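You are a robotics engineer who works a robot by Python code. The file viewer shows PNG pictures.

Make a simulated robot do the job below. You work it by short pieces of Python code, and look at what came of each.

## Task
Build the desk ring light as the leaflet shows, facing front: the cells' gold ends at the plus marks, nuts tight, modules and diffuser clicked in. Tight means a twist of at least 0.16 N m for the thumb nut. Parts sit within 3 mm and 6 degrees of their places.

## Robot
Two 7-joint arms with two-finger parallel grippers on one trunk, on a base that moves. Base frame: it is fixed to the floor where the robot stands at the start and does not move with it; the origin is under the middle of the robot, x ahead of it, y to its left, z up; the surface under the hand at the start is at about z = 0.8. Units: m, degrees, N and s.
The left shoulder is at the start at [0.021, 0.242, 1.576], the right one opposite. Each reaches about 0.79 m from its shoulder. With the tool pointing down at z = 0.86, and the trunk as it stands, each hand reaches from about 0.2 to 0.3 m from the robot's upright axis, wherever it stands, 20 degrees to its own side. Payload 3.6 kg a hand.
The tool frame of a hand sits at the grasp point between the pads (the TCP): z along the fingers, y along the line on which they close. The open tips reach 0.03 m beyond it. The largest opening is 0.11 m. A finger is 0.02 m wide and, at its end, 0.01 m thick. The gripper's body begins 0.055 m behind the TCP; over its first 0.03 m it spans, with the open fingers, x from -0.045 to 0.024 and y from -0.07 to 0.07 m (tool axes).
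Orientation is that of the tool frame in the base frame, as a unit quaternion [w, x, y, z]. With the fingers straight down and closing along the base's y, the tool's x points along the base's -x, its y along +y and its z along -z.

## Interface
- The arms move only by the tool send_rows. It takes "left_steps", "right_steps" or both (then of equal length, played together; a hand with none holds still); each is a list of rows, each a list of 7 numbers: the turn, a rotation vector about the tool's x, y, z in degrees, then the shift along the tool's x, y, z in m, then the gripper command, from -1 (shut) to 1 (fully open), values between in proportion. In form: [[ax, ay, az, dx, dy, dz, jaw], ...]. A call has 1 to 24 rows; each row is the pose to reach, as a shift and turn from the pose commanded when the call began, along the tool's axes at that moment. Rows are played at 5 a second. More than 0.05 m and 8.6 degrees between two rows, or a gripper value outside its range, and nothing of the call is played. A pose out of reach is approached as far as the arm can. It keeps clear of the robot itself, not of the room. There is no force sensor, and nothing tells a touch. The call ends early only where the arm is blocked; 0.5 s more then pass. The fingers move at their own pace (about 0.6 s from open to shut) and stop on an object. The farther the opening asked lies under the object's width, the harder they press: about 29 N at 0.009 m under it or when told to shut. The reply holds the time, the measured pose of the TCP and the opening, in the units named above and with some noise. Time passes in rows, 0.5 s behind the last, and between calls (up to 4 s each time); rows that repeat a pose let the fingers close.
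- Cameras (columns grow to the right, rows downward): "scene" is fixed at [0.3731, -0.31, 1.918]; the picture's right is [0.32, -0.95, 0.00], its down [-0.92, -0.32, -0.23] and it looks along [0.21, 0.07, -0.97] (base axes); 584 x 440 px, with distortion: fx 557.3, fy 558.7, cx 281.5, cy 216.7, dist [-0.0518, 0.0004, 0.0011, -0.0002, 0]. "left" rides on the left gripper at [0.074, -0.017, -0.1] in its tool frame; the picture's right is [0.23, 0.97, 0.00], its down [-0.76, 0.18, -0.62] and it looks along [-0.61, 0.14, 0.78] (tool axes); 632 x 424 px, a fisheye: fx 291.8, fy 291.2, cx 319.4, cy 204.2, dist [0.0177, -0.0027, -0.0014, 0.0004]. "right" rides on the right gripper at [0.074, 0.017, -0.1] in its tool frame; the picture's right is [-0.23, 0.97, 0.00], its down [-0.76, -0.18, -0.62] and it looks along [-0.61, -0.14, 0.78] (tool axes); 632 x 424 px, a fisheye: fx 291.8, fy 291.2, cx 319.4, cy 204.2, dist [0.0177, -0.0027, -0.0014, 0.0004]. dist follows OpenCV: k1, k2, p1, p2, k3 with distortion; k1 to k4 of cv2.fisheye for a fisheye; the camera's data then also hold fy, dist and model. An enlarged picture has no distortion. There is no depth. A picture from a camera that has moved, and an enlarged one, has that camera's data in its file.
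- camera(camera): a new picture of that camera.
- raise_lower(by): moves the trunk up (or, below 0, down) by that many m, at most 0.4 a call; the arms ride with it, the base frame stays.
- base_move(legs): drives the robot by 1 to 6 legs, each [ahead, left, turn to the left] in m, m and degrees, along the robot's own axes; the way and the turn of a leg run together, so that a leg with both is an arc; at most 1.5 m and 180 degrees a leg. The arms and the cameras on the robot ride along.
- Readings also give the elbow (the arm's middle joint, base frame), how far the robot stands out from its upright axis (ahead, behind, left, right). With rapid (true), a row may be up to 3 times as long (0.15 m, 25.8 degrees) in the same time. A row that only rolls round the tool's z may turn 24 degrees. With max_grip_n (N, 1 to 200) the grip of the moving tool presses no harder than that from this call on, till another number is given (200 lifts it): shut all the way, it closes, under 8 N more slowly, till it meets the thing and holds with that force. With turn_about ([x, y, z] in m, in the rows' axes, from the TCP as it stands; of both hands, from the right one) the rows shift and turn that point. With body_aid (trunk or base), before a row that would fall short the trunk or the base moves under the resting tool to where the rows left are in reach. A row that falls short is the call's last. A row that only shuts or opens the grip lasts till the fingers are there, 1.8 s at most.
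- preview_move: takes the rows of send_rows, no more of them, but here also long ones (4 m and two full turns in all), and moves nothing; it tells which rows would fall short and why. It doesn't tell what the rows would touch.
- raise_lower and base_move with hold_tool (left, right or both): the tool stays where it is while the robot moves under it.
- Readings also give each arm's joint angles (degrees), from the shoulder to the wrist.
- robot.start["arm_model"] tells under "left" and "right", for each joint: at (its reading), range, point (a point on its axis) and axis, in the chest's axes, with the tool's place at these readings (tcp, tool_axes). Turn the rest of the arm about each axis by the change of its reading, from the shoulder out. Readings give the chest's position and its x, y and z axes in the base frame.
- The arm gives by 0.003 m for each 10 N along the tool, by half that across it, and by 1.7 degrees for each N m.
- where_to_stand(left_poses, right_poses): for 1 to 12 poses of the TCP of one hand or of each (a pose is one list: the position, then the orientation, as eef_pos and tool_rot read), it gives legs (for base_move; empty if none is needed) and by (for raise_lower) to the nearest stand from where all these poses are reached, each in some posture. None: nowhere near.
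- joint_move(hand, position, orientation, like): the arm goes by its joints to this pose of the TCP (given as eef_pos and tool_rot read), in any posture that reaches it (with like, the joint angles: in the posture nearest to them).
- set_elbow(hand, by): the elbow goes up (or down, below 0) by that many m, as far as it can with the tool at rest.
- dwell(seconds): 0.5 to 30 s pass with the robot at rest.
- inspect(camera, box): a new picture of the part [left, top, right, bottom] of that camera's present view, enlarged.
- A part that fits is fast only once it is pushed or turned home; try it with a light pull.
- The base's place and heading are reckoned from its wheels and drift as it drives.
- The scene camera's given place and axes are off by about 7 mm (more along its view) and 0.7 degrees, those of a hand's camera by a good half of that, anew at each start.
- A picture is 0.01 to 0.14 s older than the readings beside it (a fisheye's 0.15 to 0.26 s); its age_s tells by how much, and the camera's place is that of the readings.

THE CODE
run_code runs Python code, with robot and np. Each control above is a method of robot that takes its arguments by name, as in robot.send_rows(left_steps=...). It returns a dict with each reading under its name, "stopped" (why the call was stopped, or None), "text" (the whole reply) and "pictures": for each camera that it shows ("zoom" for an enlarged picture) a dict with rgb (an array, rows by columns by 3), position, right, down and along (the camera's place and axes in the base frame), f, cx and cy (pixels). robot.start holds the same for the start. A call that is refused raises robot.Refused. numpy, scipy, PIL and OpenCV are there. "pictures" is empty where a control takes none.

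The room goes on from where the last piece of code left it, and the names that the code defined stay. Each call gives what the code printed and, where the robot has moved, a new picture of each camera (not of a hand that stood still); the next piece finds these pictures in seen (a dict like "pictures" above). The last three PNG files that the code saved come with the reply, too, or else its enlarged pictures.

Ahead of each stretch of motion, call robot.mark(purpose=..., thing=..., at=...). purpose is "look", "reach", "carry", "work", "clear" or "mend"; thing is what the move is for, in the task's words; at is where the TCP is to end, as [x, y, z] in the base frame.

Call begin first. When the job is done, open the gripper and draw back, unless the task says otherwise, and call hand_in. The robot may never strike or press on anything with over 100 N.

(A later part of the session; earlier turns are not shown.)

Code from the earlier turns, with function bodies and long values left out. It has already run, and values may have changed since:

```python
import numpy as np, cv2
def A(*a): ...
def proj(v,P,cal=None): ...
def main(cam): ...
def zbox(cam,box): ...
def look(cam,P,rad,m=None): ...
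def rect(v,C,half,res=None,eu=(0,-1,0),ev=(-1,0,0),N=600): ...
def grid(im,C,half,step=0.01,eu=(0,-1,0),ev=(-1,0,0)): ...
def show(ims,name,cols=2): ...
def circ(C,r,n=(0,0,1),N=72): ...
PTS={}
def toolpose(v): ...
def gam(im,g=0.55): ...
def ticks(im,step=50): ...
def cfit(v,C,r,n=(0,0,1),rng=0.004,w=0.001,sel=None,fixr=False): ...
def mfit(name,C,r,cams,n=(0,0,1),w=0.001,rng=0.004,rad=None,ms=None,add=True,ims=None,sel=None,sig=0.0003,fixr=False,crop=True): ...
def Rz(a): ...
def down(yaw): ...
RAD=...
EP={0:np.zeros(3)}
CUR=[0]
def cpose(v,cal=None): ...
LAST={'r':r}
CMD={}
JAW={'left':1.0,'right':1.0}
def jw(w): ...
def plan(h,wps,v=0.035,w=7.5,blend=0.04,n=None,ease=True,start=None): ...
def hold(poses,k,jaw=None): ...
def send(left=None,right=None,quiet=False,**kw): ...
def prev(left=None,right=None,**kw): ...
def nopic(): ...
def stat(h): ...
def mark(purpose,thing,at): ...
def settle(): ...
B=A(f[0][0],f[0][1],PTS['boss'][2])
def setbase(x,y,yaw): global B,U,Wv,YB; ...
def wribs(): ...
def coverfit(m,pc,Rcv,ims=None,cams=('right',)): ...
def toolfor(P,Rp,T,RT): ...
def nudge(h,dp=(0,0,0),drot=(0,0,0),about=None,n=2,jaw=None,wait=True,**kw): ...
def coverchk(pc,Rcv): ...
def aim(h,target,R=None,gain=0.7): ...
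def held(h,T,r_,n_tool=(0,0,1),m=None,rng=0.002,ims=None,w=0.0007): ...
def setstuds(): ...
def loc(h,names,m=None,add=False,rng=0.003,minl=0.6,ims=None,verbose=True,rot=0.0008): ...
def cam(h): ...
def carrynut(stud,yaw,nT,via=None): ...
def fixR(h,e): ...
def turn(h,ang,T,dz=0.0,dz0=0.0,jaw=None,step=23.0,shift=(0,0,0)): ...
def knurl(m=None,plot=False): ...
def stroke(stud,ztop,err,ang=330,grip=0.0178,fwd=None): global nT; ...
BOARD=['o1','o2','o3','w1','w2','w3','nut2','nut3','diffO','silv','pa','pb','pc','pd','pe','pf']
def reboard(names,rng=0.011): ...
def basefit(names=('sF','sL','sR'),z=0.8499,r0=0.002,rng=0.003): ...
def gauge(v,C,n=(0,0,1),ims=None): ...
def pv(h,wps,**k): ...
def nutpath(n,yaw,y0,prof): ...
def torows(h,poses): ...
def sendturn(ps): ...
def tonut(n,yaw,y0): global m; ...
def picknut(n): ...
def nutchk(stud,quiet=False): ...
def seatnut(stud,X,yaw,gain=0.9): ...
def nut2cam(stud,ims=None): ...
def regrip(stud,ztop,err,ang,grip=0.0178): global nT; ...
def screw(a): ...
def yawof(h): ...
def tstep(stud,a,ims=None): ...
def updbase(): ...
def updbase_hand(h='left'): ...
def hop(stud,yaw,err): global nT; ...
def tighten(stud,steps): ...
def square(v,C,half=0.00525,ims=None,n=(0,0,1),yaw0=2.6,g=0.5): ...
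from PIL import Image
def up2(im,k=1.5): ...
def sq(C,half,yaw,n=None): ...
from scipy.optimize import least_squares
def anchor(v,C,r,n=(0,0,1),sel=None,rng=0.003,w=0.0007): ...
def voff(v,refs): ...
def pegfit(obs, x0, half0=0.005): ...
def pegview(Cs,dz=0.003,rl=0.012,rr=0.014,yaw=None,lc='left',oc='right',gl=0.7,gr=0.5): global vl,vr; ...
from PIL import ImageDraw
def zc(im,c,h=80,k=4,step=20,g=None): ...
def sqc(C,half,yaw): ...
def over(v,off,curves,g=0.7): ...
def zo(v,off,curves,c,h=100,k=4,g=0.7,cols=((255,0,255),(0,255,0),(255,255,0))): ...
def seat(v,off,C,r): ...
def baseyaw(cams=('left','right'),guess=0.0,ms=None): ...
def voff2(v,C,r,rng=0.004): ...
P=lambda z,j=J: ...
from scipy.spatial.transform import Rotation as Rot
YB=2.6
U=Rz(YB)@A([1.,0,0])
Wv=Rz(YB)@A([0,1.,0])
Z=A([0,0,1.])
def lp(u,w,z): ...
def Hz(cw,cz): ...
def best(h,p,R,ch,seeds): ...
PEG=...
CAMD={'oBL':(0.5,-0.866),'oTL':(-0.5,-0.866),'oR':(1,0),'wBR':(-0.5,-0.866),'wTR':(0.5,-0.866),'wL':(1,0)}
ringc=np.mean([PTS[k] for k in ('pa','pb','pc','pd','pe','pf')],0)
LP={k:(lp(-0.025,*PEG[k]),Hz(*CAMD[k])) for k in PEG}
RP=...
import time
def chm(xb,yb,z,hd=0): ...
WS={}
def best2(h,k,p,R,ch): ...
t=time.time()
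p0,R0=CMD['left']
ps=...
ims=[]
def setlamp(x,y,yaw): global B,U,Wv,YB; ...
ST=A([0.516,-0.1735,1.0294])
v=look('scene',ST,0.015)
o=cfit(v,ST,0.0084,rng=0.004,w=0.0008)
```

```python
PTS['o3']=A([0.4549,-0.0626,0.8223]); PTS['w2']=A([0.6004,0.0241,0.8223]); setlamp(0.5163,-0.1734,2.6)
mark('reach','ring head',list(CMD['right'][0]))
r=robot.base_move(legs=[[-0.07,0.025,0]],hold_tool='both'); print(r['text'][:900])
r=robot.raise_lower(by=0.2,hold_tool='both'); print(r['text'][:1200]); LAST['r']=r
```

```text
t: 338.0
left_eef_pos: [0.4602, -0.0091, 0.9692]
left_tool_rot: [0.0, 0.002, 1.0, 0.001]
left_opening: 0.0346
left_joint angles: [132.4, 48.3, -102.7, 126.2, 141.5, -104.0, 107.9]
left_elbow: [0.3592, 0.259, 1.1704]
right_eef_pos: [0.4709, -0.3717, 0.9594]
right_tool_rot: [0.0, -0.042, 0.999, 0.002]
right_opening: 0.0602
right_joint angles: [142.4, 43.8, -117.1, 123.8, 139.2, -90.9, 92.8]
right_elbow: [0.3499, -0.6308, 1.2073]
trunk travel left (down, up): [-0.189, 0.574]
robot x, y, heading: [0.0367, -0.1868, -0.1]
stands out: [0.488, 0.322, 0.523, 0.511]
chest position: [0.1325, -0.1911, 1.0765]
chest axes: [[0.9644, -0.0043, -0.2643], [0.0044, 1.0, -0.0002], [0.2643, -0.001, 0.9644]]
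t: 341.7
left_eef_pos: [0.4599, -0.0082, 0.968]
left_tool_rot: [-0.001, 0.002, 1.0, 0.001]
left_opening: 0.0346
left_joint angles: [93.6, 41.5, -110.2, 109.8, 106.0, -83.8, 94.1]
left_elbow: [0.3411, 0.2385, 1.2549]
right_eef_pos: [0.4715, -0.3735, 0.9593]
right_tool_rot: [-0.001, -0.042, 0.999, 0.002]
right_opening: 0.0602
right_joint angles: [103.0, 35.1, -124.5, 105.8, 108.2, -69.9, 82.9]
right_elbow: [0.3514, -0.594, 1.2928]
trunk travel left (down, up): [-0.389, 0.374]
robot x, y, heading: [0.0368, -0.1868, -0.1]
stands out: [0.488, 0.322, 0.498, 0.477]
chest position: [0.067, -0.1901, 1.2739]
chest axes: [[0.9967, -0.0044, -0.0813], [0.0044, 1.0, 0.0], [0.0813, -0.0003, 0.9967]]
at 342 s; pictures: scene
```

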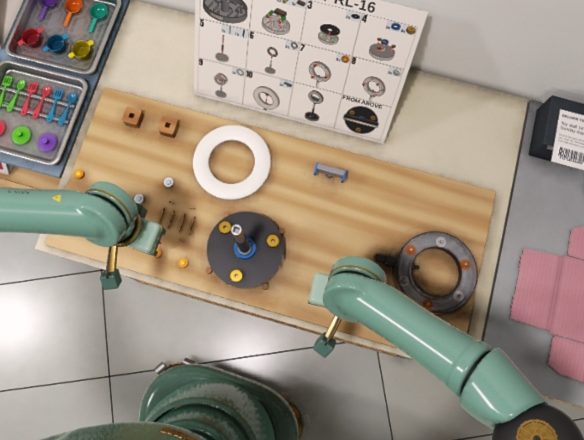

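```python
settle(); stat('left'); stat('right')
for h,names in (('left',['cov','col','nF','nL','o1','o3','w2','o2']),('right',['cov','col','nF','nR','pd','pe','pf'])):
    m=main(h); 
    for n in names:
        try:
            v=look(h,PTS[n],RAD[n]*1.2+0.004,m); o=cfit(v,PTS[n],RAD[n],rng=0.005,w=0.0008); print(h,n,np.round((o[0]-PTS[n])*1e3,1),'r %.2f inl %.2f'%(o[1]*1e3,o[2]))
        except Exception as e: print(h,n,e)
for n in ('pa','pb','pc','pd','pe','pf'):
    v=look('scene',PTS[n],0.016); o=cfit(v,PTS[n],RAD[n],rng=0.004,w=0.0008); print(n,np.round((o[0]-PTS[n])*1e3,1),'r %.2f inl %.2f'%(o[1]*1e3,o[2]))
v=look('scene',ringc+[0,0.02,0],0.125)
show([grid(rect(v,ringc+[0,0.02,0.017],0.11,N=900),ringc+[0,0.02,0.017],0.11,0.02)],'z'); nopic()
```

```text
left t 342.2 at [ 0.4597 -0.0077  0.9693] err [-0.3  0.3 -0.7] [ 0.04 -0.18 -0.25] open 0.0346 q [93.6, 41.5, -110.2, 109.8, 106.0, -83.9, 94.1] elb [0.3411, 0.2385, 1.2549]
right t 342.2 at [ 0.4702 -0.3722  0.9598] err [ 0.2 -2.2 -0.2] [ 0.19  0.04 -0.18] open 0.0602 q [103.0, 35.2, -124.5, 105.8, 108.2, -69.9, 82.9] elb [0.3548, -0.5944, 1.2955]
left cov [1.1 2.  0. ] r 74.99 inl 0.52
left col [1.7 0.2 0. ] r 20.97 inl 0.84
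left nF [1.8 0.8 0. ] r 3.38 inl 1.00
left nL [1.8 0.5 0. ] r 3.36 inl 1.00
left o1 [1.6 0.5 0. ] r 9.46 inl 0.96
left o3 [1.7 0.7 0. ] r 9.46 inl 0.96
left w2 [2.  0.7 0. ] r 9.49 inl 0.98
left o2 [1.8 0.5 0. ] r 9.44 inl 0.97
right cov [-1.1 -2.4  0. ] r 74.79 inl 0.56
right col [ 0.2 -0.8  0. ] r 20.87 inl 0.87
right nF [ 0.5 -0.5  0. ] r 3.37 inl 1.00
right nR [ 0.2 -0.4  0. ] r 3.37 inl 1.00
right pd [-0.2 -1.   0. ] r 10.39 inl 0.85
right pe [-0.4 -0.6  0. ] r 10.46 inl 0.68
right pf [-0.2 -0.7  0. ] r 10.45 inl 0.42
pa [ 0.1 -0.   0. ] r 10.45 inl 1.00
pb [-0.1  0.1  0. ] r 10.36 inl 0.91
pc [ 0.1 -0.   0. ] r 10.44 inl 0.86
pd [0.1 0.  0. ] r 10.36 inl 1.00
pe [0.1 0.  0. ] r 10.43 inl 0.87
pf [ 0.1 -0.1  0. ] r 10.38 inl 0.88
at 342 s; pictures: scene, z.png, x.png
```

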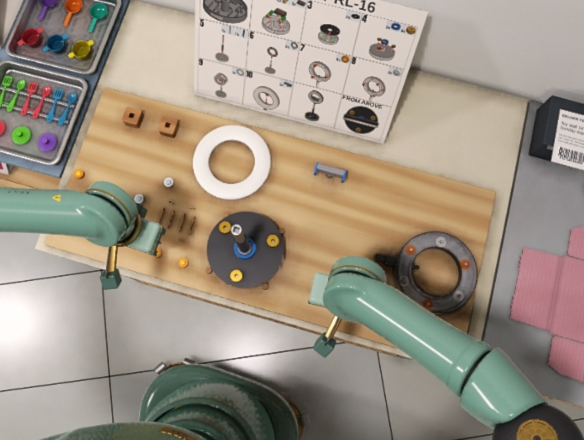

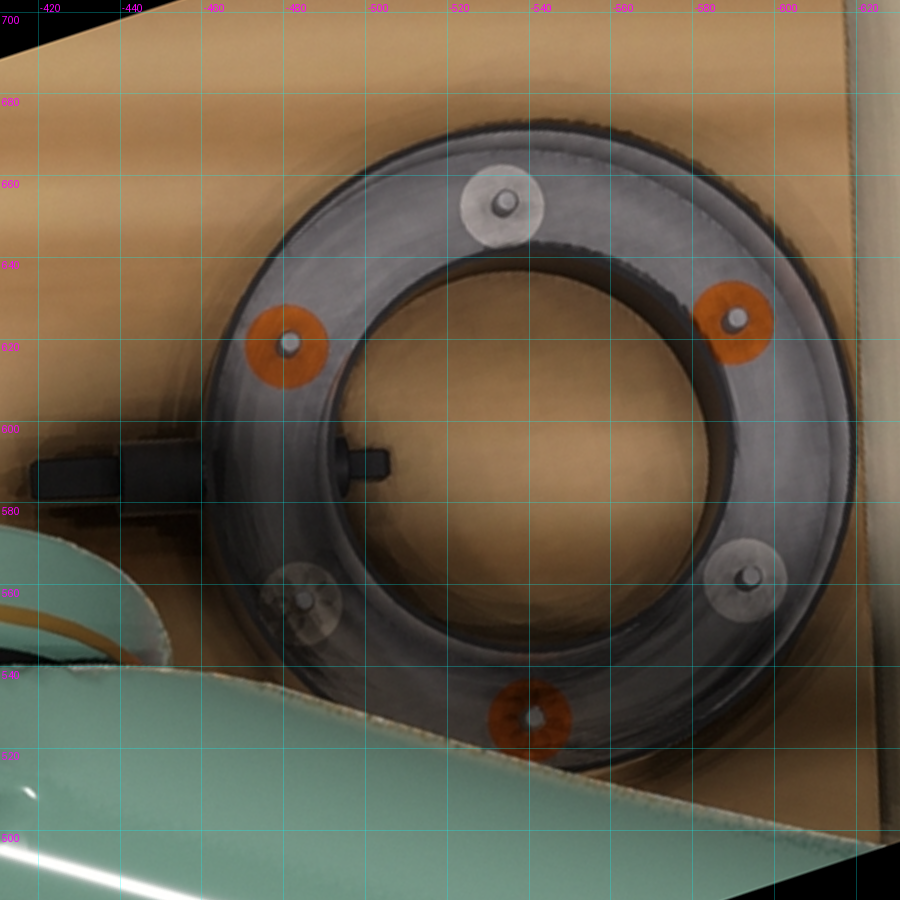

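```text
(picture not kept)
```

```python
dtop=Rz(3.3)@A([0,-1.,0]); G=ringc+dtop*0.064; print(ringc,G)
pr=plan('right',[(A([0.56,-0.55,0.935]),down(3.3),jw(0.06)),(A([G[0],G[1],0.905]),down(3.3),None),(A([G[0],G[1],0.880]),down(3.3),None,0.6)],blend=0.03)
o=PTS['o1']
pl=plan('left',[(A([o[0]+0.001,o[1],0.866]),down(0),jw(0.034))],n=len(pr))
print(len(pr),len(pl)); prev(pl,pr)
mark('reach','ring head',[G[0],G[1],0.847])
send(pl,pr); settle()
mr=main('right'); ml=main('left')
v=look('right',G*[1,1,0]+[0,0,0.83],0.045,mr); v2=look('right',ringc+[0,0,0.01],0.095,mr)
show([gam(v['rgb'],0.6),gam(v2['rgb'],0.6)],'z'); nopic()
```

```text
[ 0.5931 -0.5405  0.817 ] [ 0.5967 -0.6044  0.817 ]
11 11
11 rows: every row is in reach
left t 344.8 at [ 0.4583 -0.0056  0.8647] err [-0.1  0.2 -1.3] [ 0.06 -0.19 -0.3 ] open 0.0346 q [79.3, 37.2, -111.5, 98.5, 91.8, -73.4, 88.8] elb [0.3431, 0.214, 1.1986]
right t 344.8 at [ 0.5974 -0.6067  0.8779] err [ 0.6 -2.3 -2.1] [ 0.29 -0.07  0.15] open 0.0602 q [80.4, 37.0, -111.9, 43.6, 125.2, -71.8, 20.9] elb [0.336, -0.5985, 1.2]
at 345 s; pictures: scene, right, left, z.png, x.png
```

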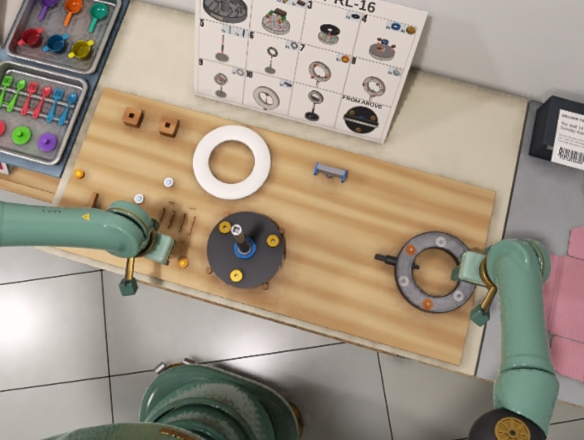

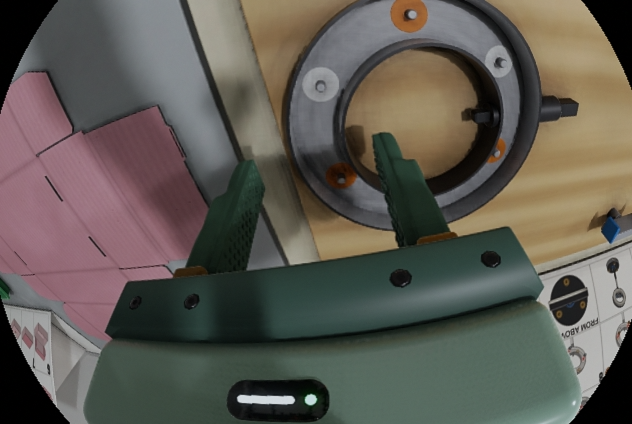

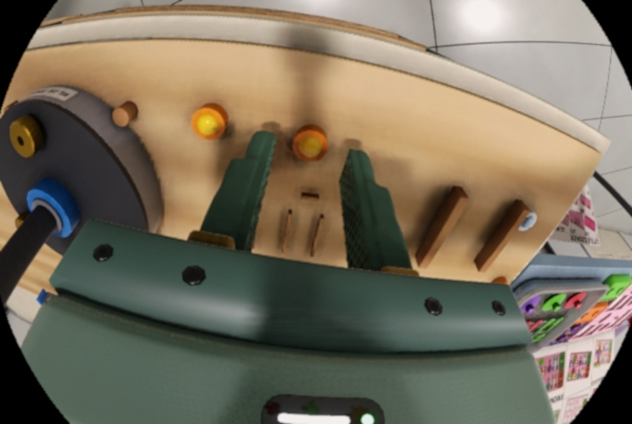

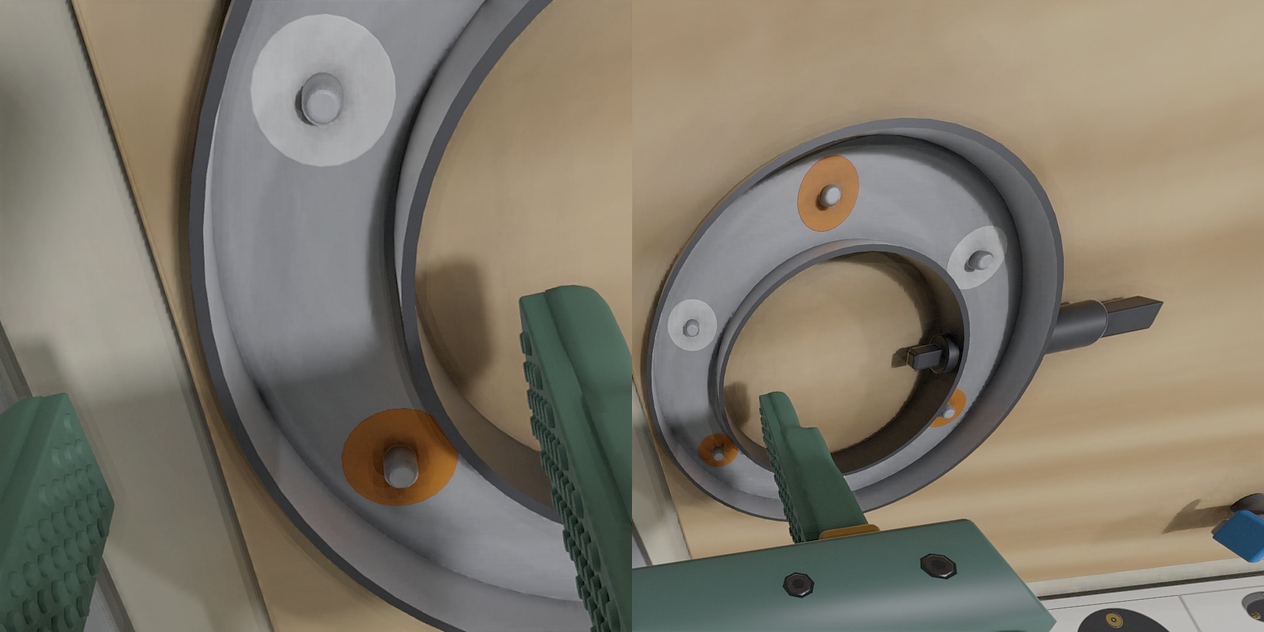

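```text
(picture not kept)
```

```python
from scipy.ndimage import map_coordinates, gaussian_filter
def projs(v,P):
    P=np.atleast_2d(P)
    try:
        o=A(proj(v,P))
        if o.shape==(len(P),2): return o
    except Exception: pass
    return A([proj(v,p) for p in P])
def grads(v,s=1.0,g=0.6):
    if '_g' not in v:
        im=(v['rgb'].astype(float)/255)**g*255
        v['_g']=(np.stack([gaussian_filter(im[...,c],s,order=(0,1)) for c in range(3)],-1),np.stack([gaussian_filter(im[...,c],s,order=(1,0)) for c in range(3)],-1))
    return v['_g']
def escore(v,cv):
    uv=projs(v,cv); t=np.gradient(uv,axis=0); n=np.stack([t[:,1],-t[:,0]],1); n/=np.linalg.norm(n,axis=1)[:,None]
    gx,gy=grads(v); H,W=gx.shape[:2]; ok=(uv[:,0]>1)&(uv[:,0]<W-2)&(uv[:,1]>1)&(uv[:,1]<H-2)
    s=sum((map_coordinates(gx[...,c],uv[:,::-1].T,order=1)*n[:,0]+map_coordinates(gy[...,c],uv[:,::-1].T,order=1)*n[:,1])**2 for c in range(3))**.5
    return np.minimum(s,12)[ok].mean()
offs=[]
for n in ('pc','pd','pe','pf'):
    vv=look('right',PTS[n],0.016,mr); o=cfit(vv,PTS[n],0.0105,rng=0.004,w=0.0008); offs.append(o[0]-PTS[n]); print(n,np.round(offs[-1]*1e3,2),o[1:3])
off=np.mean(offs,0); c=ringc+off
zs=np.arange(0.812,0.840,0.0005); rr=np.arange(0.044,0.086,0.0003)
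S=A([[escore(v2,circ(A([c[0],c[1],z]),r_,N=120)) for r_ in rr] for z in zs])
from scipy.ndimage import maximum_filter
pk=np.argwhere((S==maximum_filter(S,5))&(S>3)); 
for i,j in sorted(pk,key=lambda a:-S[a[0],a[1]])[:12]: print('z %.4f r %.1f s %.1f'%(zs[i],rr[j]*1e3,S[i,j]))
print(toolpose(mr)[0]-off); nopic()
```

```text
pc [ 1.03 -0.93  0.  ] (np.float64(0.010373446893385882), np.float64(0.8916666666666667))
pd [ 1.49 -0.83  0.  ] (np.float64(0.010276822367616376), np.float64(1.0))
pe [ 1.79 -1.28  0.  ] (np.float64(0.010340869532595167), np.float64(1.0))
pf [ 1.57 -1.86  0.  ] (np.float64(0.010271531247251246), np.float64(0.8583333333333333))
z 0.8330 r 77.6 s 10.6
z 0.8330 r 49.7 s 10.2
z 0.8330 r 47.6 s 10.1
z 0.8335 r 79.4 s 10.0
z 0.8355 r 77.3 s 9.1
z 0.8135 r 79.4 s 8.3
z 0.8285 r 51.2 s 8.2
z 0.8120 r 48.8 s 8.2
z 0.8150 r 78.2 s 7.9
z 0.8165 r 77.3 s 7.9
z 0.8380 r 74.9 s 6.9
z 0.8260 r 53.6 s 6.9
[ 0.596  -0.6055  0.8782]
at 345 s; pictures: x.png
```

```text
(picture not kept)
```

```python
def modrel(name,m=None,rng=0.004):
    """module's top rim in the world as this view sees it, and the tool pose in the same view"""
    m=main('left') if m is None else m
    v=look('left',PTS[name],0.016,m); o=cfit(v,PTS[name],0.0095,rng=rng,w=0.0007); pt,Rt=toolpose(m)
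    print(name,np.round(o[0],4),'r %.2f inl %.2f'%(o[1]*1e3,o[2]),'tool',np.round(pt,4)); return o[0],pt,Rt,o
c,pt,Rt,o=modrel('o1',ml)
tl=c-Rt[:,0]*0.0018; dl=tl-pt; dl[2]=0.8461-pt[2]; print('left move',dl*1e3)
Gt=ringc+dtop*0.0635; dr=A([Gt[0]-0.596,Gt[1]+0.6055,0.8475-0.8787]); print('right move',dr*1e3)
pl0,Rl=CMD['left']; pr0,Rr=CMD['right']
pl=[(pl0+dl*[1,1,f],Rl,jw(0.034)) for f in (0.3,0.65,0.9,1)]; pr=[(pr0+dr*[1,1,f],Rr,jw(w_)) for f,w_ in zip((0.3,0.65,0.9,1),(0.056,0.05,0.046,0.046))]
send(pl,pr); settle()
ml=main('left'); mr=main('right')
c,pt,Rt,o=modrel('o1',ml); print(Rt.T@(c-pt)*1e3)
offs=[]
for n in ('pd','pe','pf'):
    try:
        vv=look('right',PTS[n],0.016,mr); o=cfit(vv,PTS[n],0.0105,rng=0.004,w=0.0008); offs.append(o[0]-PTS[n]); print(n,np.round(offs[-1]*1e3,2),o[1:3])
    except Exception as e: print(n,e)
print(toolpose(mr)[0]-np.mean(offs,0),Gt); nopic()
```

```text
o1 [ 0.4586 -0.005   0.8223] r 9.42 inl 0.92 tool [ 0.4583 -0.0055  0.8648]
left move [  2.0701   0.5547 -18.6717]
right move [  0.718    1.5749 -31.2   ]
left t 346.5 at [ 0.461  -0.006   0.8475] err [ 0.5 -0.7  0.2] [ 0.11 -0.14 -0.23] open 0.0346 q [77.0, 36.0, -111.4, 95.2, 90.3, -71.5, 86.9] elb [0.338, 0.2125, 1.1844]
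right t 346.5 at [ 0.5977 -0.6055  0.8472] err [ 0.2 -2.7 -1.6] [ 0.31 -0.   -0.02] open 0.0463 q [74.9, 31.9, -109.2, 33.1, 126.3, -70.7, 15.4] elb [0.3429, -0.5774, 1.1759]
o1 [ 0.459  -0.006   0.8223] r 9.51 inl 0.93 tool [ 0.461  -0.006   0.8476]
[ 2.1213  0.019  25.3591]
pd [ 0.17 -1.13  0.  ] (np.float64(0.010279382411467657), np.float64(0.9916666666666667))
pe [ 0.56 -1.58  0.  ] (np.float64(0.010324944680451453), np.float64(1.0))
pf [ 0.44 -2.23  0.  ] (np.float64(0.010265743804867193), np.float64(0.825))
[ 0.5974 -0.6039  0.8473] [ 0.5967 -0.6039  0.817 ]
at 347 s; pictures: scene, right, left, x.png
```

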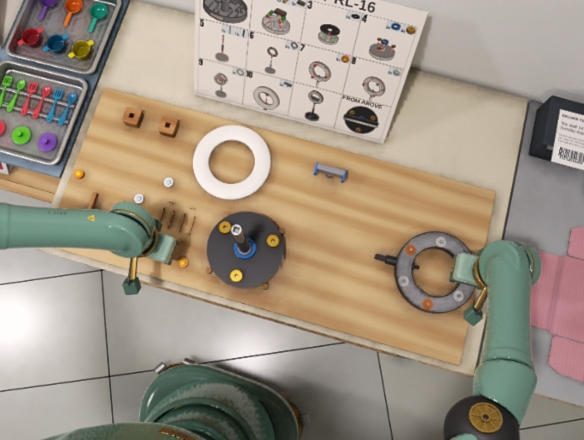

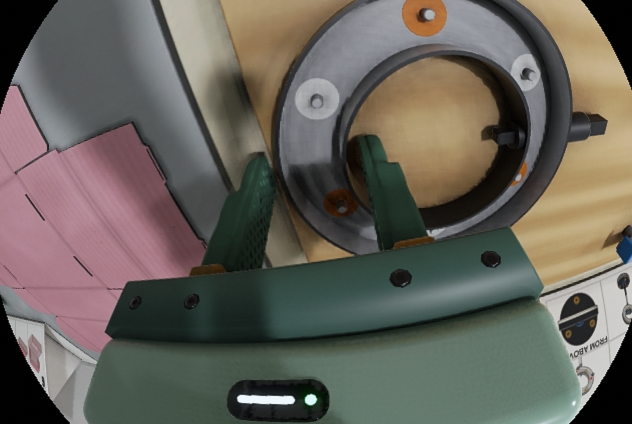

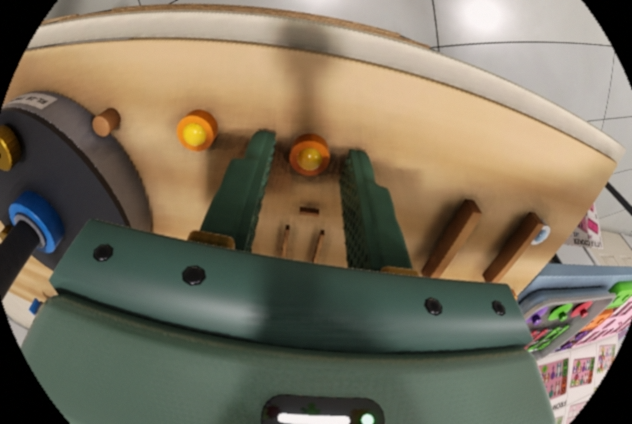

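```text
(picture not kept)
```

```python
pl0,Rl=CMD['left']; pr0,Rr=CMD['right']
pl=[(pl0+[-0.0002,0,-0.0007],Rl,jw(w_)) for w_ in (0.026,0.010,0.010)]
pr=[(pr0+[-0.0004,0,-0.001],Rr,jw(w_)) for w_ in (0.038,0.022,0.022)]
send(pl,pr); settle()
ml=main('left'); mr=main('right')
c,pt,Rt,o=modrel('o1',ml); print(Rt.T@(c-pt)*1e3)
for n in ('o3',):
    vv=look('left',PTS[n],0.016,ml); print(cfit(vv,PTS[n],0.0095,rng=0.004,w=0.0008))
vm=look('left',c,0.018,ml)
v=look('right',ringc+[0,0.11,0.007],0.03,mr)
show([vm['rgb'],ticks(gam(v['rgb'],0.6))],'z'); nopic()
```

```text
left t 347.8 at [ 0.4591 -0.0053  0.847 ] err [-1.2 -0.   0.3] [ 0.06 -0.04 -0.25] open 0.0181 q [76.9, 36.1, -111.5, 95.3, 90.2, -71.4, 86.9] elb [0.3392, 0.2103, 1.1844]
right t 347.8 at [ 0.5974 -0.6062  0.8475] err [ 0.4 -3.3 -0.3] [ 0.25 -0.02 -0.04] open 0.0321 q [75.0, 32.0, -109.2, 33.2, 126.2, -70.7, 15.4] elb [0.3429, -0.5774, 1.1759]
o1 [ 0.4574 -0.0053  0.8223] r 9.50 inl 0.83 tool [ 0.4591 -0.0053  0.8471]
[ 1.6525 -0.0376 24.8221]
(array([ 0.4554, -0.0628,  0.8223]), np.float64(0.009503936710340498), np.float64(0.9666666666666667), 0.02130269757328133)
at 348 s; pictures: scene, right, left, z.png, x.png
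```

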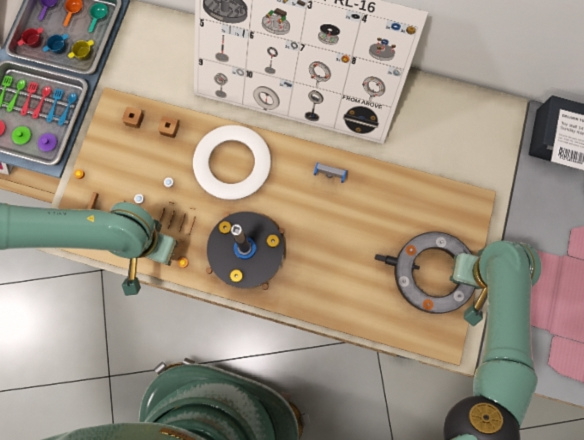

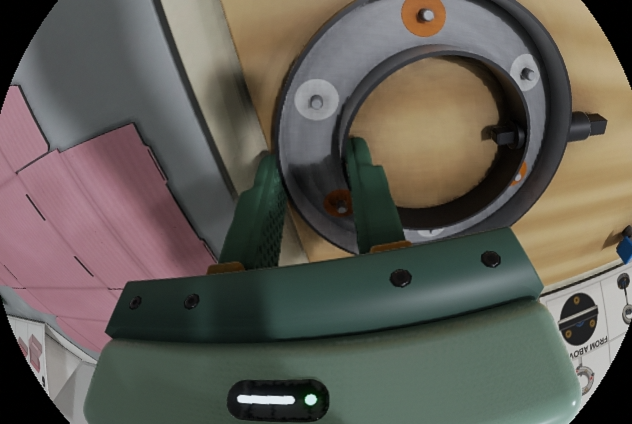

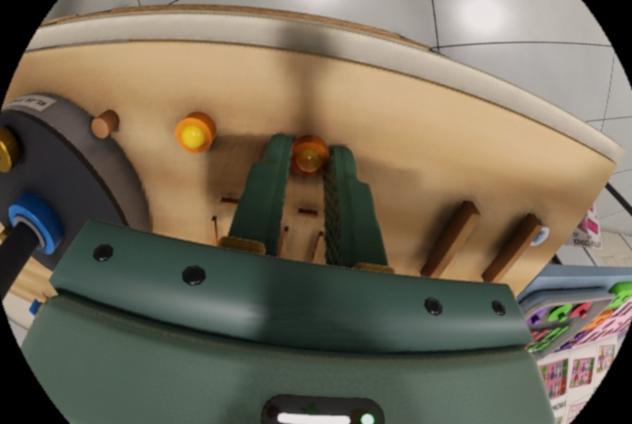

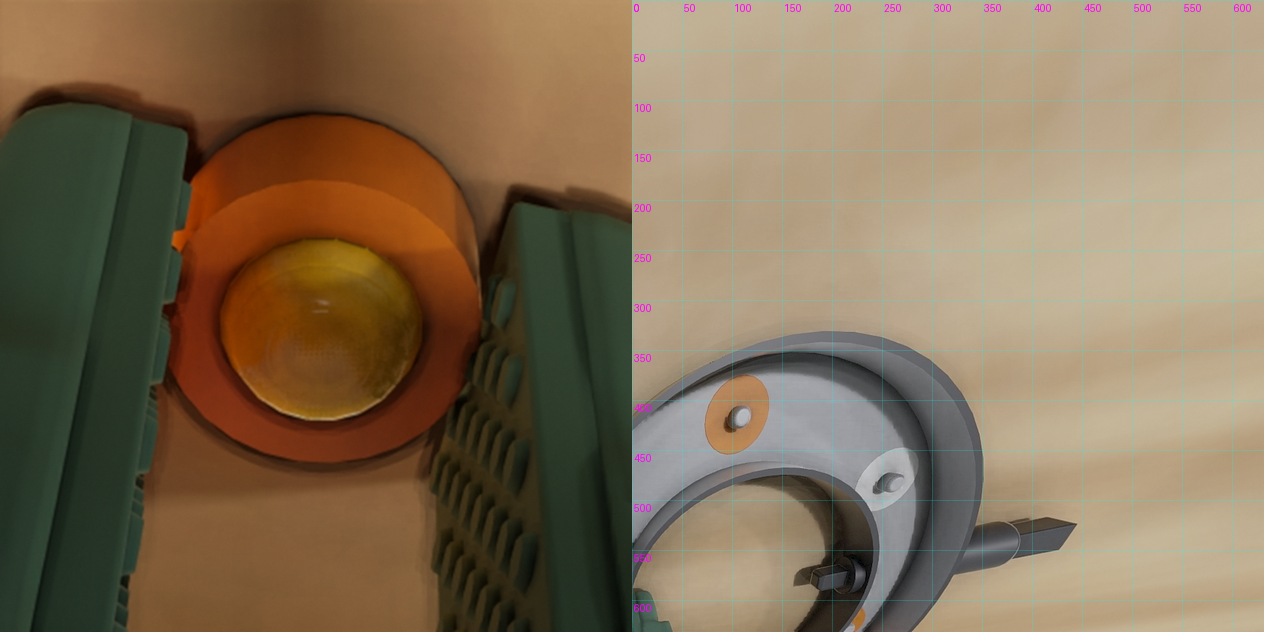

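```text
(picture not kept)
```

```python
MODT=A([0.00165,0,0.0247])   # module's top rim in the left tool
PADS={'oBL':(0.032,-0.05543),'oTL':(0.032,0.05543),'oR':(-0.064,0),'wBR':(-0.032,-0.05543),'wTR':(-0.032,0.05543),'wL':(0.064,0)}
UF=0.0071
def lcirc(u,w,z,r,N=60):
    a=np.linspace(0,2*np.pi,N,endpoint=False); return np.stack([np.full(N,u),w+r*np.cos(a),z+r*np.sin(a)],1), np.stack([np.zeros(N),-np.sin(a),np.cos(a)],1)
def find_edges(v,Pw,Tw,wmm,minE=2.5):
    uv=projs(v,Pw); u2=projs(v,Pw+Tw*1e-4); t=u2-uv; sc=np.linalg.norm(t,axis=1); t/=sc[:,None]; n=np.stack([t[:,1],-t[:,0]],1)
    cp=cpose(v)[0]; pxmm=v['f']*1e-3/np.linalg.norm(Pw-cp,axis=1)
    gx,gy=grads(v); H,W=gx.shape[:2]; s=np.linspace(-1,1,41)
    off=(wmm*pxmm)[:,None]*s[None]; X=uv[:,None]+off[...,None]*n[:,None]
    ok=((X[...,0]>1)&(X[...,0]<W-2)&(X[...,1]>1)&(X[...,1]<H-2)).all(1)
    co=X[...,::-1].reshape(-1,2).T
    GX=np.stack([map_coordinates(gx[...,c],co,order=1).reshape(X.shape[:2]) for c in range(3)],-1); GY=np.stack([map_coordinates(gy[...,c],co,order=1).reshape(X.shape[:2]) for c in range(3)],-1)
    En=np.sqrt(((GX*n[:,None,0,None]+GY*n[:,None,1,None])**2).sum(-1)); Et=np.sqrt(((GX*t[:,None,0,None]+GY*t[:,None,1,None])**2).sum(-1))
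    E=En*np.exp(-0.5*s**2)[None]
    k=E.argmax(1); i=np.arange(len(k)); ok&=(k>0)&(k<40)&(En[i,k]>minE)&(Et[i,k]<0.35*En[i,k])
    kk=np.clip(k,1,39); a,b,c=En[i,kk-1],En[i,kk],En[i,kk+1]; d=np.clip(0.5*(a-c)/np.minimum(a-2*b+c,-1e-6),-1,1)
    o=off[i,kk]+d*(off[:,1]-off[:,0])
    return ok,uv+o[:,None]*n,n,pxmm
def modelfit(items,p0,R0,wins=(2.5,1.2,0.6,0.5),pri=(0.004,0.03),verbose=True,sig=0.12,wcut=None):
    """items: (name, view, local points, local tangents, widest window). 6-dof fit by edges."""
    p,R=A(p0).copy(),A(R0).copy()
    for wmm in wins:
        D=[]
        for nm,v,Pl,Tl,wmax in items:
            if wmm>wmax: continue
            ok,uv,n,pxmm=find_edges(v,p+Pl@R.T,Tl@R.T,wmm)
            if ok.sum()>3: D.append((nm,v,Pl[ok],uv[ok],n[ok],pxmm[ok],len(ok)))
        if not D: continue
        x0=np.r_[p-p0,Rot.from_matrix(R@R0.T).as_rotvec()]
        def res(x):
            Rr=Rot.from_rotvec(x[3:]).as_matrix()@R0
            return [((projs(v,p0+x[:3]+Pl@Rr.T)-uv)*n).sum(1)/pxmm for nm,v,Pl,uv,n,pxmm,_ in D]
        f=lambda x: np.r_[np.concatenate(res(x))/max(sig,wmm/6),x[:3]/pri[0],x[3:]/pri[1]]
        s=least_squares(f,x0,loss='cauchy',x_scale=[1e-3]*3+[1e-2]*3,max_nfev=25); p=p0+s.x[:3]; R=Rot.from_rotvec(s.x[3:]).as_matrix()@R0
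    if verbose: print(' '.join('%s:%d%%/%.2f'%(d[0],100*(np.abs(r_)<0.25).sum()/d[6],np.median(r_)) for d,r_ in zip(D,res(s.x))))
    return p,R
def ringitems(camn,p,R,m=None,pads=None,rims=(0.0798,0.0779,0.0499,0.0479),mods=(),wide=True):
    m=main(camn) if m is None else m; it=[]; vs={}
    for k in (PADS if pads is None else pads):
        try: v=look(camn,p+R@A([UF,*PADS[k]]),0.016,m)
        except Exception: continue
        if k in mods: it.append((k,v,*lcirc(UF-0.0082,*PADS[k],0.00948),3))
        else: it.append((k,v,*lcirc(UF,*PADS[k],0.01043),3))
        vs[k]=v
    if wide:
        try: v=look(camn,p+R@A([-0.01,0,0]),0.085,m)
        except Exception: v=m
        vs['wide']=v
        for r_ in rims: it.append(('r%d'%round(r_*1e3),v,*lcirc(-0.0098,0,0,r_,144),0.8))
    return it,vs
def showfit(v,items,p,R,g=0.6):
    I=Image.fromarray(gam(v['rgb'],g)); d=ImageDraw.Draw(I)
    for it in items:
        for u in projs(v,p+it[2]@R.T): d.point((u[0],u[1]),fill=(255,0,255))
    return np.array(I)
Rflat=np.column_stack([[0,0,-1.],np.cross(dtop,[0,0,-1.]),dtop]); pflat=A([ringc[0],ringc[1],0.8241])
t=time.time(); it,vs=ringitems('right',pflat,Rflat,mr)
p,R=modelfit(it,pflat,Rflat); print(time.time()-t)
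print((p-pflat)*1e3,np.degrees(Rot.from_matrix(R@Rflat.T).as_rotvec()))
pt,Rt=toolpose(mr); HT=Rt.T@(p-pt); HR=Rt.T@R; print(HT*1e3); print(HR)
vs_=zbox('right',[555,95,625,160])
peg=np.vstack([np.linspace(A([sx*0.005,sy*0.005,-0.1]),A([sx*0.005,sy*0.005,-0.12]),12) for sx in (-1,1) for sy in (-1,1)])
show([showfit(vs['wide'],it,p,R),showfit(vs_,[(0,0,peg)],p,R)],'z'); nopic()
```

```text
oBL:40%/-0.04 oTL:68%/0.04 oR:100%/-0.03 wBR:76%/0.04 wTR:95%/0.10 wL:36%/0.00 r80:71%/-0.06 r78:63%/-0.02 r50:84%/0.06 r48:81%/-0.07
12.211549043655396
[ 0.2707 -1.8752 -1.2548] [-0.0845 -0.0574 -0.2309]
[ 0.3649 63.5256 24.9134]
[[-0.0002 -1.      0.0038]
 [-0.006  -0.0038 -1.    ]
 [ 1.     -0.0002 -0.006 ]]
at 348 s; pictures: z.png, x.png
```

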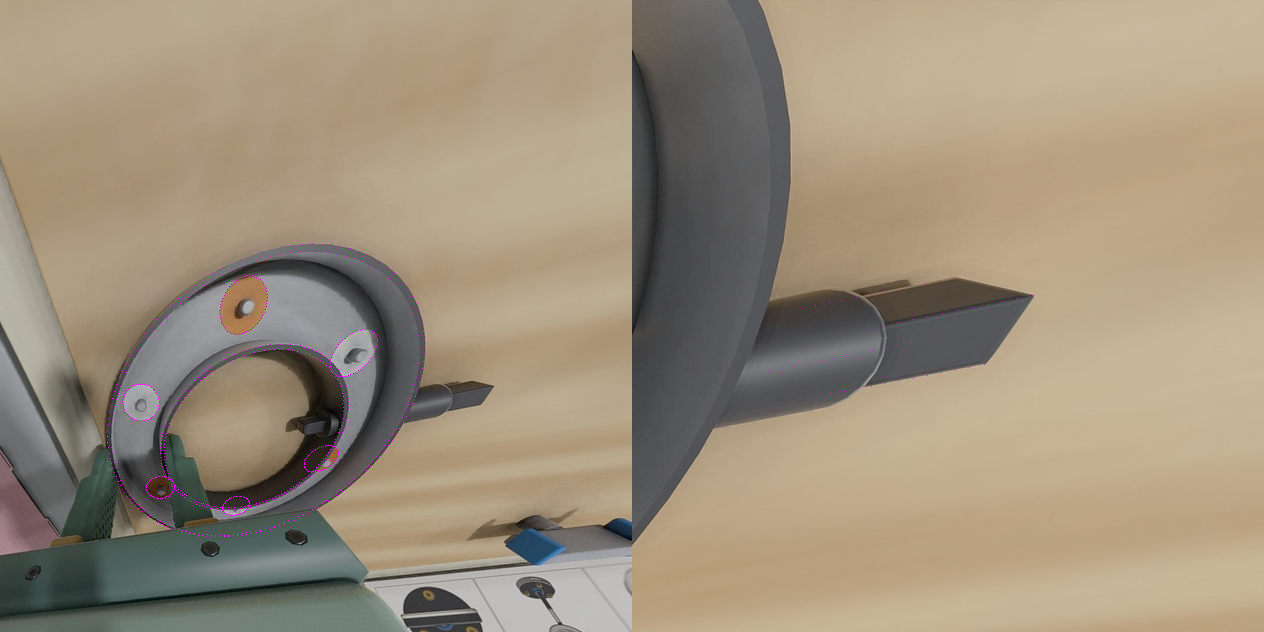

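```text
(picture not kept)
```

```python
CR=A([0.5163,-0.1732,1.1294]); RL=np.column_stack([U,Wv,Z]); ST=CR-[0,0,0.1]
Rh=RL@HR.T; ph=CR+[0,0,0.032]-Rh@HT; print(ph,np.round(Rh,3))
from scipy.spatial.transform import Slerp
def slerp(R0,R1,f): return Slerp([0,1],Rot.from_matrix([R0,R1]))(f).as_matrix()
pr0,Rr=CMD['right']
pr=plan('right',[(pr0+[0,0,0.03],None,None,0.7),(pr0+[-0.01,0.01,0.09],slerp(Rr,Rh,0.05),None),(A([0.53,-0.50,1.10]),slerp(Rr,Rh,0.5),None),(A([0.495,-0.31,1.235]),slerp(Rr,Rh,0.93),None),(ph+[0,-0.02,0.018],Rh,None),(ph,Rh,None,0.5)],blend=0.03)
pl0,Rl=CMD['left']
pl=plan('left',[(pl0+[0,0,0.03],None,None),(A([0.45,0.02,1.02]),down(-10),None)],n=14); pl=hold(pl,len(pr)-len(pl))
print(len(pr),len(pl))
for p_,R_,j in pr:
    tip=p_+R_@(HT+HR@A([0,0,-0.12])); c_=p_+R_@HT
    print(np.round(p_,3),'tip',np.round(tip,3),'d post %.3f'%np.linalg.norm((tip-ST)[:2]))
prev(pl[:24],pr[:24])
```

```text
[ 0.4918 -0.1737  1.2251] [[ 0.045 -0.006  0.999]
 [-0.999 -0.004  0.045]
 [ 0.004 -1.    -0.006]]
24 24
[ 0.597 -0.603  0.856] tip [ 0.587 -0.42   0.83 ] d post 0.256
[ 0.596 -0.602  0.879] tip [ 0.585 -0.419  0.852] d post 0.255
[ 0.592 -0.597  0.911] tip [ 0.576 -0.415  0.879] d post 0.250
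[ 0.585 -0.59   0.94 ] tip [ 0.563 -0.41   0.9  ] d post 0.242
[ 0.578 -0.578  0.964] tip [ 0.547 -0.403  0.91 ] d post 0.232
[ 0.57  -0.565  0.986] tip [ 0.532 -0.398  0.917] d post 0.225
[ 0.562 -0.553  1.008] tip [ 0.518 -0.393  0.925] d post 0.220
[ 0.555 -0.54   1.03 ] tip [ 0.505 -0.391  0.932] d post 0.218
[ 0.547 -0.528  1.052] tip [ 0.495 -0.389  0.94 ] d post 0.217
[ 0.539 -0.515  1.074] tip [ 0.487 -0.389  0.949] d post 0.217
[ 0.532 -0.5    1.095] tip [ 0.481 -0.387  0.958] d post 0.217
[ 0.526 -0.478  1.115] tip [ 0.478 -0.378  0.967] d post 0.209
[ 0.521 -0.451  1.135] tip [ 0.478 -0.366  0.976] d post 0.196
[ 0.516 -0.424  1.154] tip [ 0.48  -0.353  0.987] d post 0.183
[ 0.511 -0.397  1.173] tip [ 0.483 -0.34   0.999] d post 0.170
[ 0.506 -0.37   1.192] tip [ 0.488 -0.327  1.013] d post 0.157
[ 0.501 -0.343  1.211] tip [ 0.494 -0.314  1.028] d post 0.142
[ 0.497 -0.316  1.228] tip [ 0.501 -0.298  1.044] d post 0.126
[ 0.494 -0.284  1.237] tip [ 0.506 -0.273  1.052] d post 0.101
[ 0.493 -0.25   1.239] tip [ 0.51  -0.244  1.055] d post 0.071
[ 0.492 -0.216  1.241] tip [ 0.514 -0.213  1.057] d post 0.040
[ 0.492 -0.191  1.238] tip [ 0.516 -0.19   1.055] d post 0.017
[ 0.492 -0.178  1.229] tip [ 0.516 -0.177  1.045] d post 0.004
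[ 0.492 -0.174  1.225] tip [ 0.516 -0.173  1.041] d post 0.000
24 rows: every row is in reach
at 348 s; pictures: scene
```

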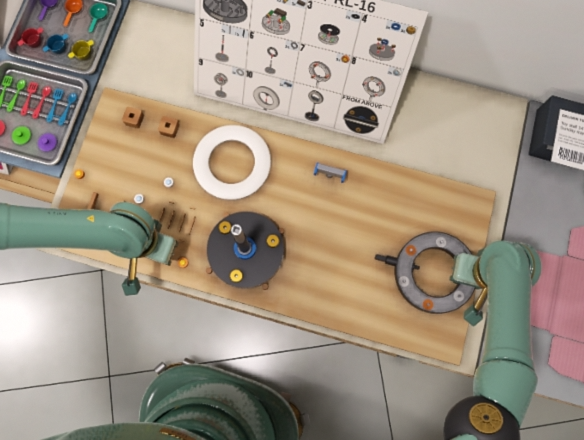

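```python
mark('carry','ring head',ph)
send(pl,pr); settle(); stat('right')
mr=main('right'); ml=main('left')
pt,Rt=toolpose(mr); p=pt+Rt@HT; R=Rt@HR
print('ring',np.round((p-CR)*1e3,1),np.round(np.degrees(Rot.from_matrix(RL.T@R).as_rotvec()),2),'tip',np.round((p+R@A([0,0,-0.12])-ST)*1e3,1))
def lookpx(c,m,P,h=26):
    u=proj(m,P); return zbox(c,[int(max(0,u[0]-h)),int(max(0,u[1]-h)),int(min(m['rgb'].shape[1],u[0]+h)),int(min(m['rgb'].shape[0],u[1]+h))])
vr=lookpx('right',mr,ST+[0,0,0.008]); vl=lookpx('left',ml,ST+[0,0,0.008])
show([ticks(gam(vr['rgb'],0.6)),ticks(gam(vl['rgb'],0.6))],'z'); nopic()
```

```text
left t 353.5 at [0.4507 0.0207 1.0196] err [ 0.7  0.7 -0.4] [ 0.06 -0.34 -0.04] open 0.0181 q [99.2, 48.6, -108.7, 115.6, 112.3, -89.3, 83.5] elb [0.3135, 0.2646, 1.2851]
right t 353.5 at [ 0.4929 -0.1765  1.225 ] err [ 1.1 -2.8 -0. ] [ 0.1  -0.08 -0.16] open 0.0222 q [115.6, 2.3, -116.0, 124.0, 71.9, -139.9, 88.0] elb [0.3795, -0.4212, 1.378]
right t 354.0 at [ 0.4928 -0.1766  1.225 ] err [ 1.  -2.9 -0. ] [ 0.09 -0.04 -0.1 ] open 0.0222 q [115.7, 2.4, -116.0, 124.1, 71.8, -139.8, 87.9] elb [0.3831, -0.4234, 1.3746]
ring [ 1.1 -2.8 32. ] [ 0.09 -0.04 -0.1 ] tip [ 1.1 -2.6 12. ]
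at 354 s; pictures: scene, right, left, z.png, x.png
```

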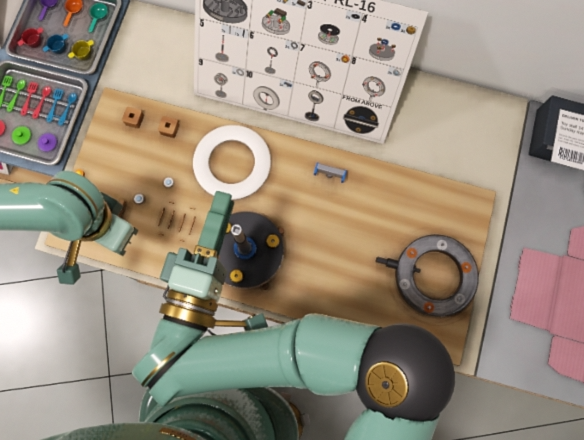

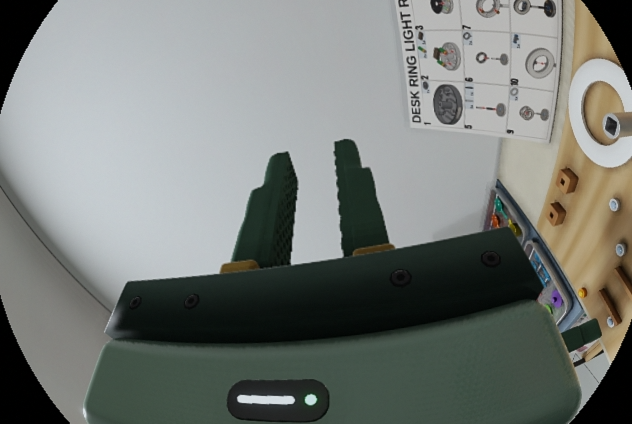

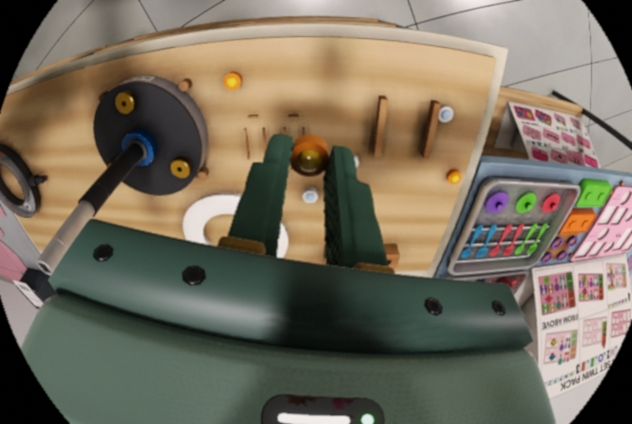

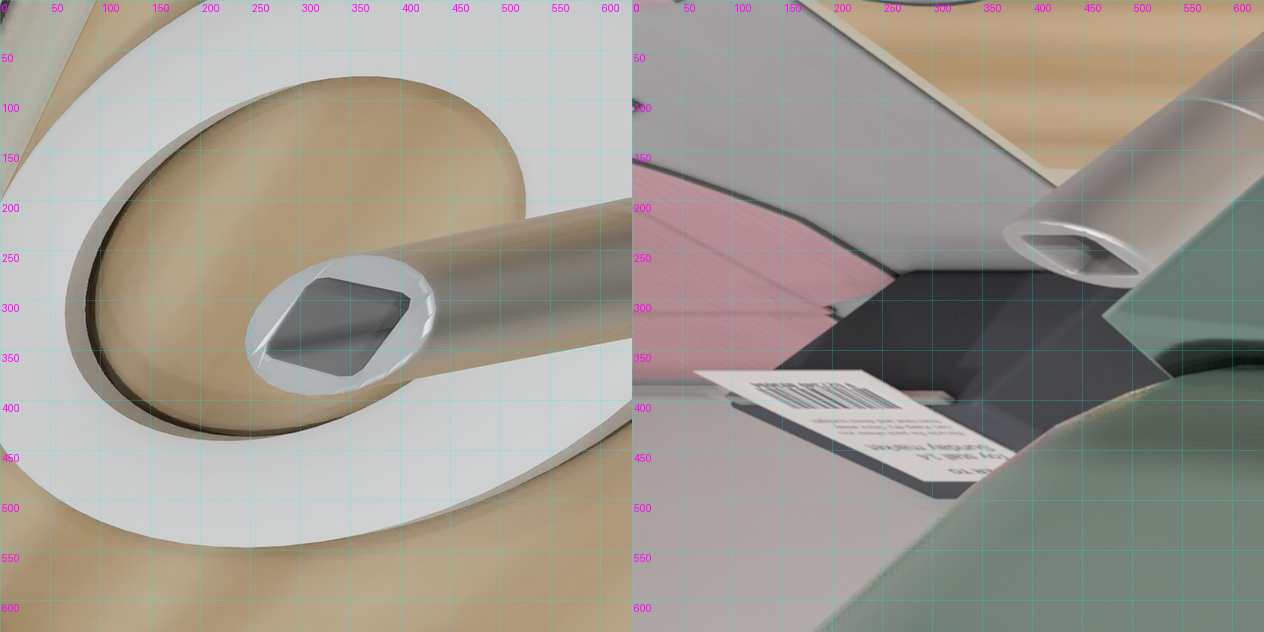

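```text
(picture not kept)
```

```python
ms_=main('scene')
v=look('scene',ringc+[0,0.0,0.01],0.13,ms_)
im=grid(rect(v,ringc+[0,0.0,0.0],0.13,N=900),ringc,0.13,0.02)
out={}
for n in ('pa','pb','pc','pd','pe','pf'):
    vv=look('scene',PTS[n],0.03,ms_); o=cfit(vv,PTS[n]+[-0.003,-0.007,0],0.0104,rng=0.012,w=0.001); out[n]=o[0]; print(n,np.round((o[0]-PTS[n])*1e3,1),'r %.2f inl %.2f'%(o[1]*1e3,o[2]))
show([im],'z'); nopic()
```

```text
pa [-5.1 -3.8  0. ] r 10.44 inl 1.00
pb [-5.2 -3.5  0. ] r 10.36 inl 0.90
pc [-4.9 -3.8  0. ] r 10.45 inl 0.85
pd [-4.9 -3.8  0. ] r 10.37 inl 1.00
pe [-5.  -3.9  0. ] r 10.43 inl 0.98
pf [-5.1 -3.9  0. ] r 10.35 inl 0.90
at 354 s; pictures: z.png, x.png
```

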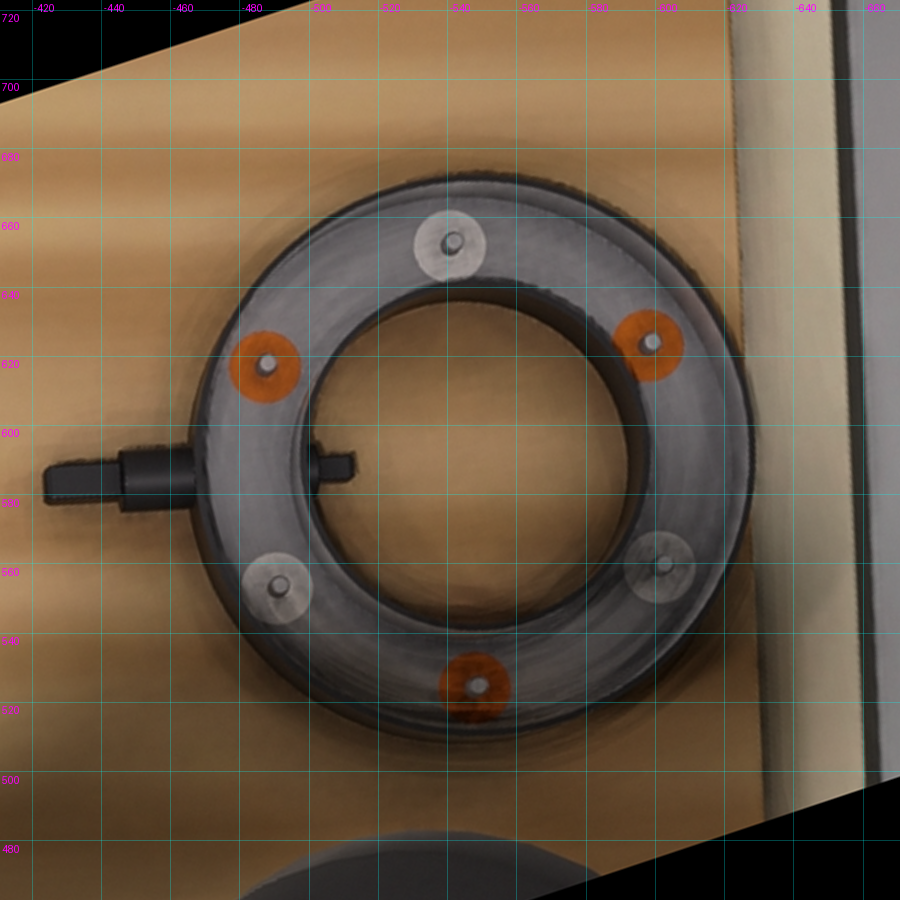

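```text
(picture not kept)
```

```python
print(set(repr(j) for _,_,j in pr), JAW)
for n in out: PTS[n]=out[n].copy()
ringc=np.mean([PTS[k] for k in ('pa','pb','pc','pd','pe','pf')],0); print(ringc)
d=PTS['pb']-PTS['pe']; yawH=np.degrees(np.arctan2(d[1],d[0])); print(yawH)
dtop=Rz(yawH)@A([0,-1.,0])
pr0,Rr=CMD['right']; Rg=down(yawH+30); Gc=A([ringc[0],ringc[1],0.8465])
pr=plan('right',[(pr0+[0,-0.06,0.0],slerp(Rr,Rg,0.1),jw(0.05)),(A([0.53,-0.45,1.08]),slerp(Rr,Rg,0.6),None),(Gc+[-0.01,0.01,0.09],Rg,jw(0.06)),(Gc+[0,0,0.035],Rg,None),(Gc+[0,0,0.005],Rg,None,0.6)],blend=0.03)
print(len(pr)); prev(right=pr[:24])
for p_,R_,j in pr[:8]: print(np.round(p_,3),np.round(p_+R_[:,2]*0.03,3))
```

```text
{'-0.6000000000000001'} {'left': -0.8181818181818181, 'right': -0.6000000000000001}
[ 0.588  -0.5443  0.817 ]
3.1849515622262974
20
20 rows: every row is in reach
[ 0.492 -0.185  1.225] [ 0.522 -0.184  1.224]
[ 0.492 -0.216  1.224] [ 0.522 -0.216  1.221]
[ 0.494 -0.246  1.215] [ 0.524 -0.248  1.21 ]
[ 0.499 -0.275  1.198] [ 0.528 -0.277  1.189]
[ 0.504 -0.302  1.179] [ 0.531 -0.306  1.168]
[ 0.509 -0.33   1.161] [ 0.535 -0.334  1.146]
[ 0.514 -0.358  1.142] [ 0.538 -0.363  1.125]
[ 0.519 -0.385  1.123] [ 0.541 -0.391  1.104]
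at 354 s; pictures: scene
```

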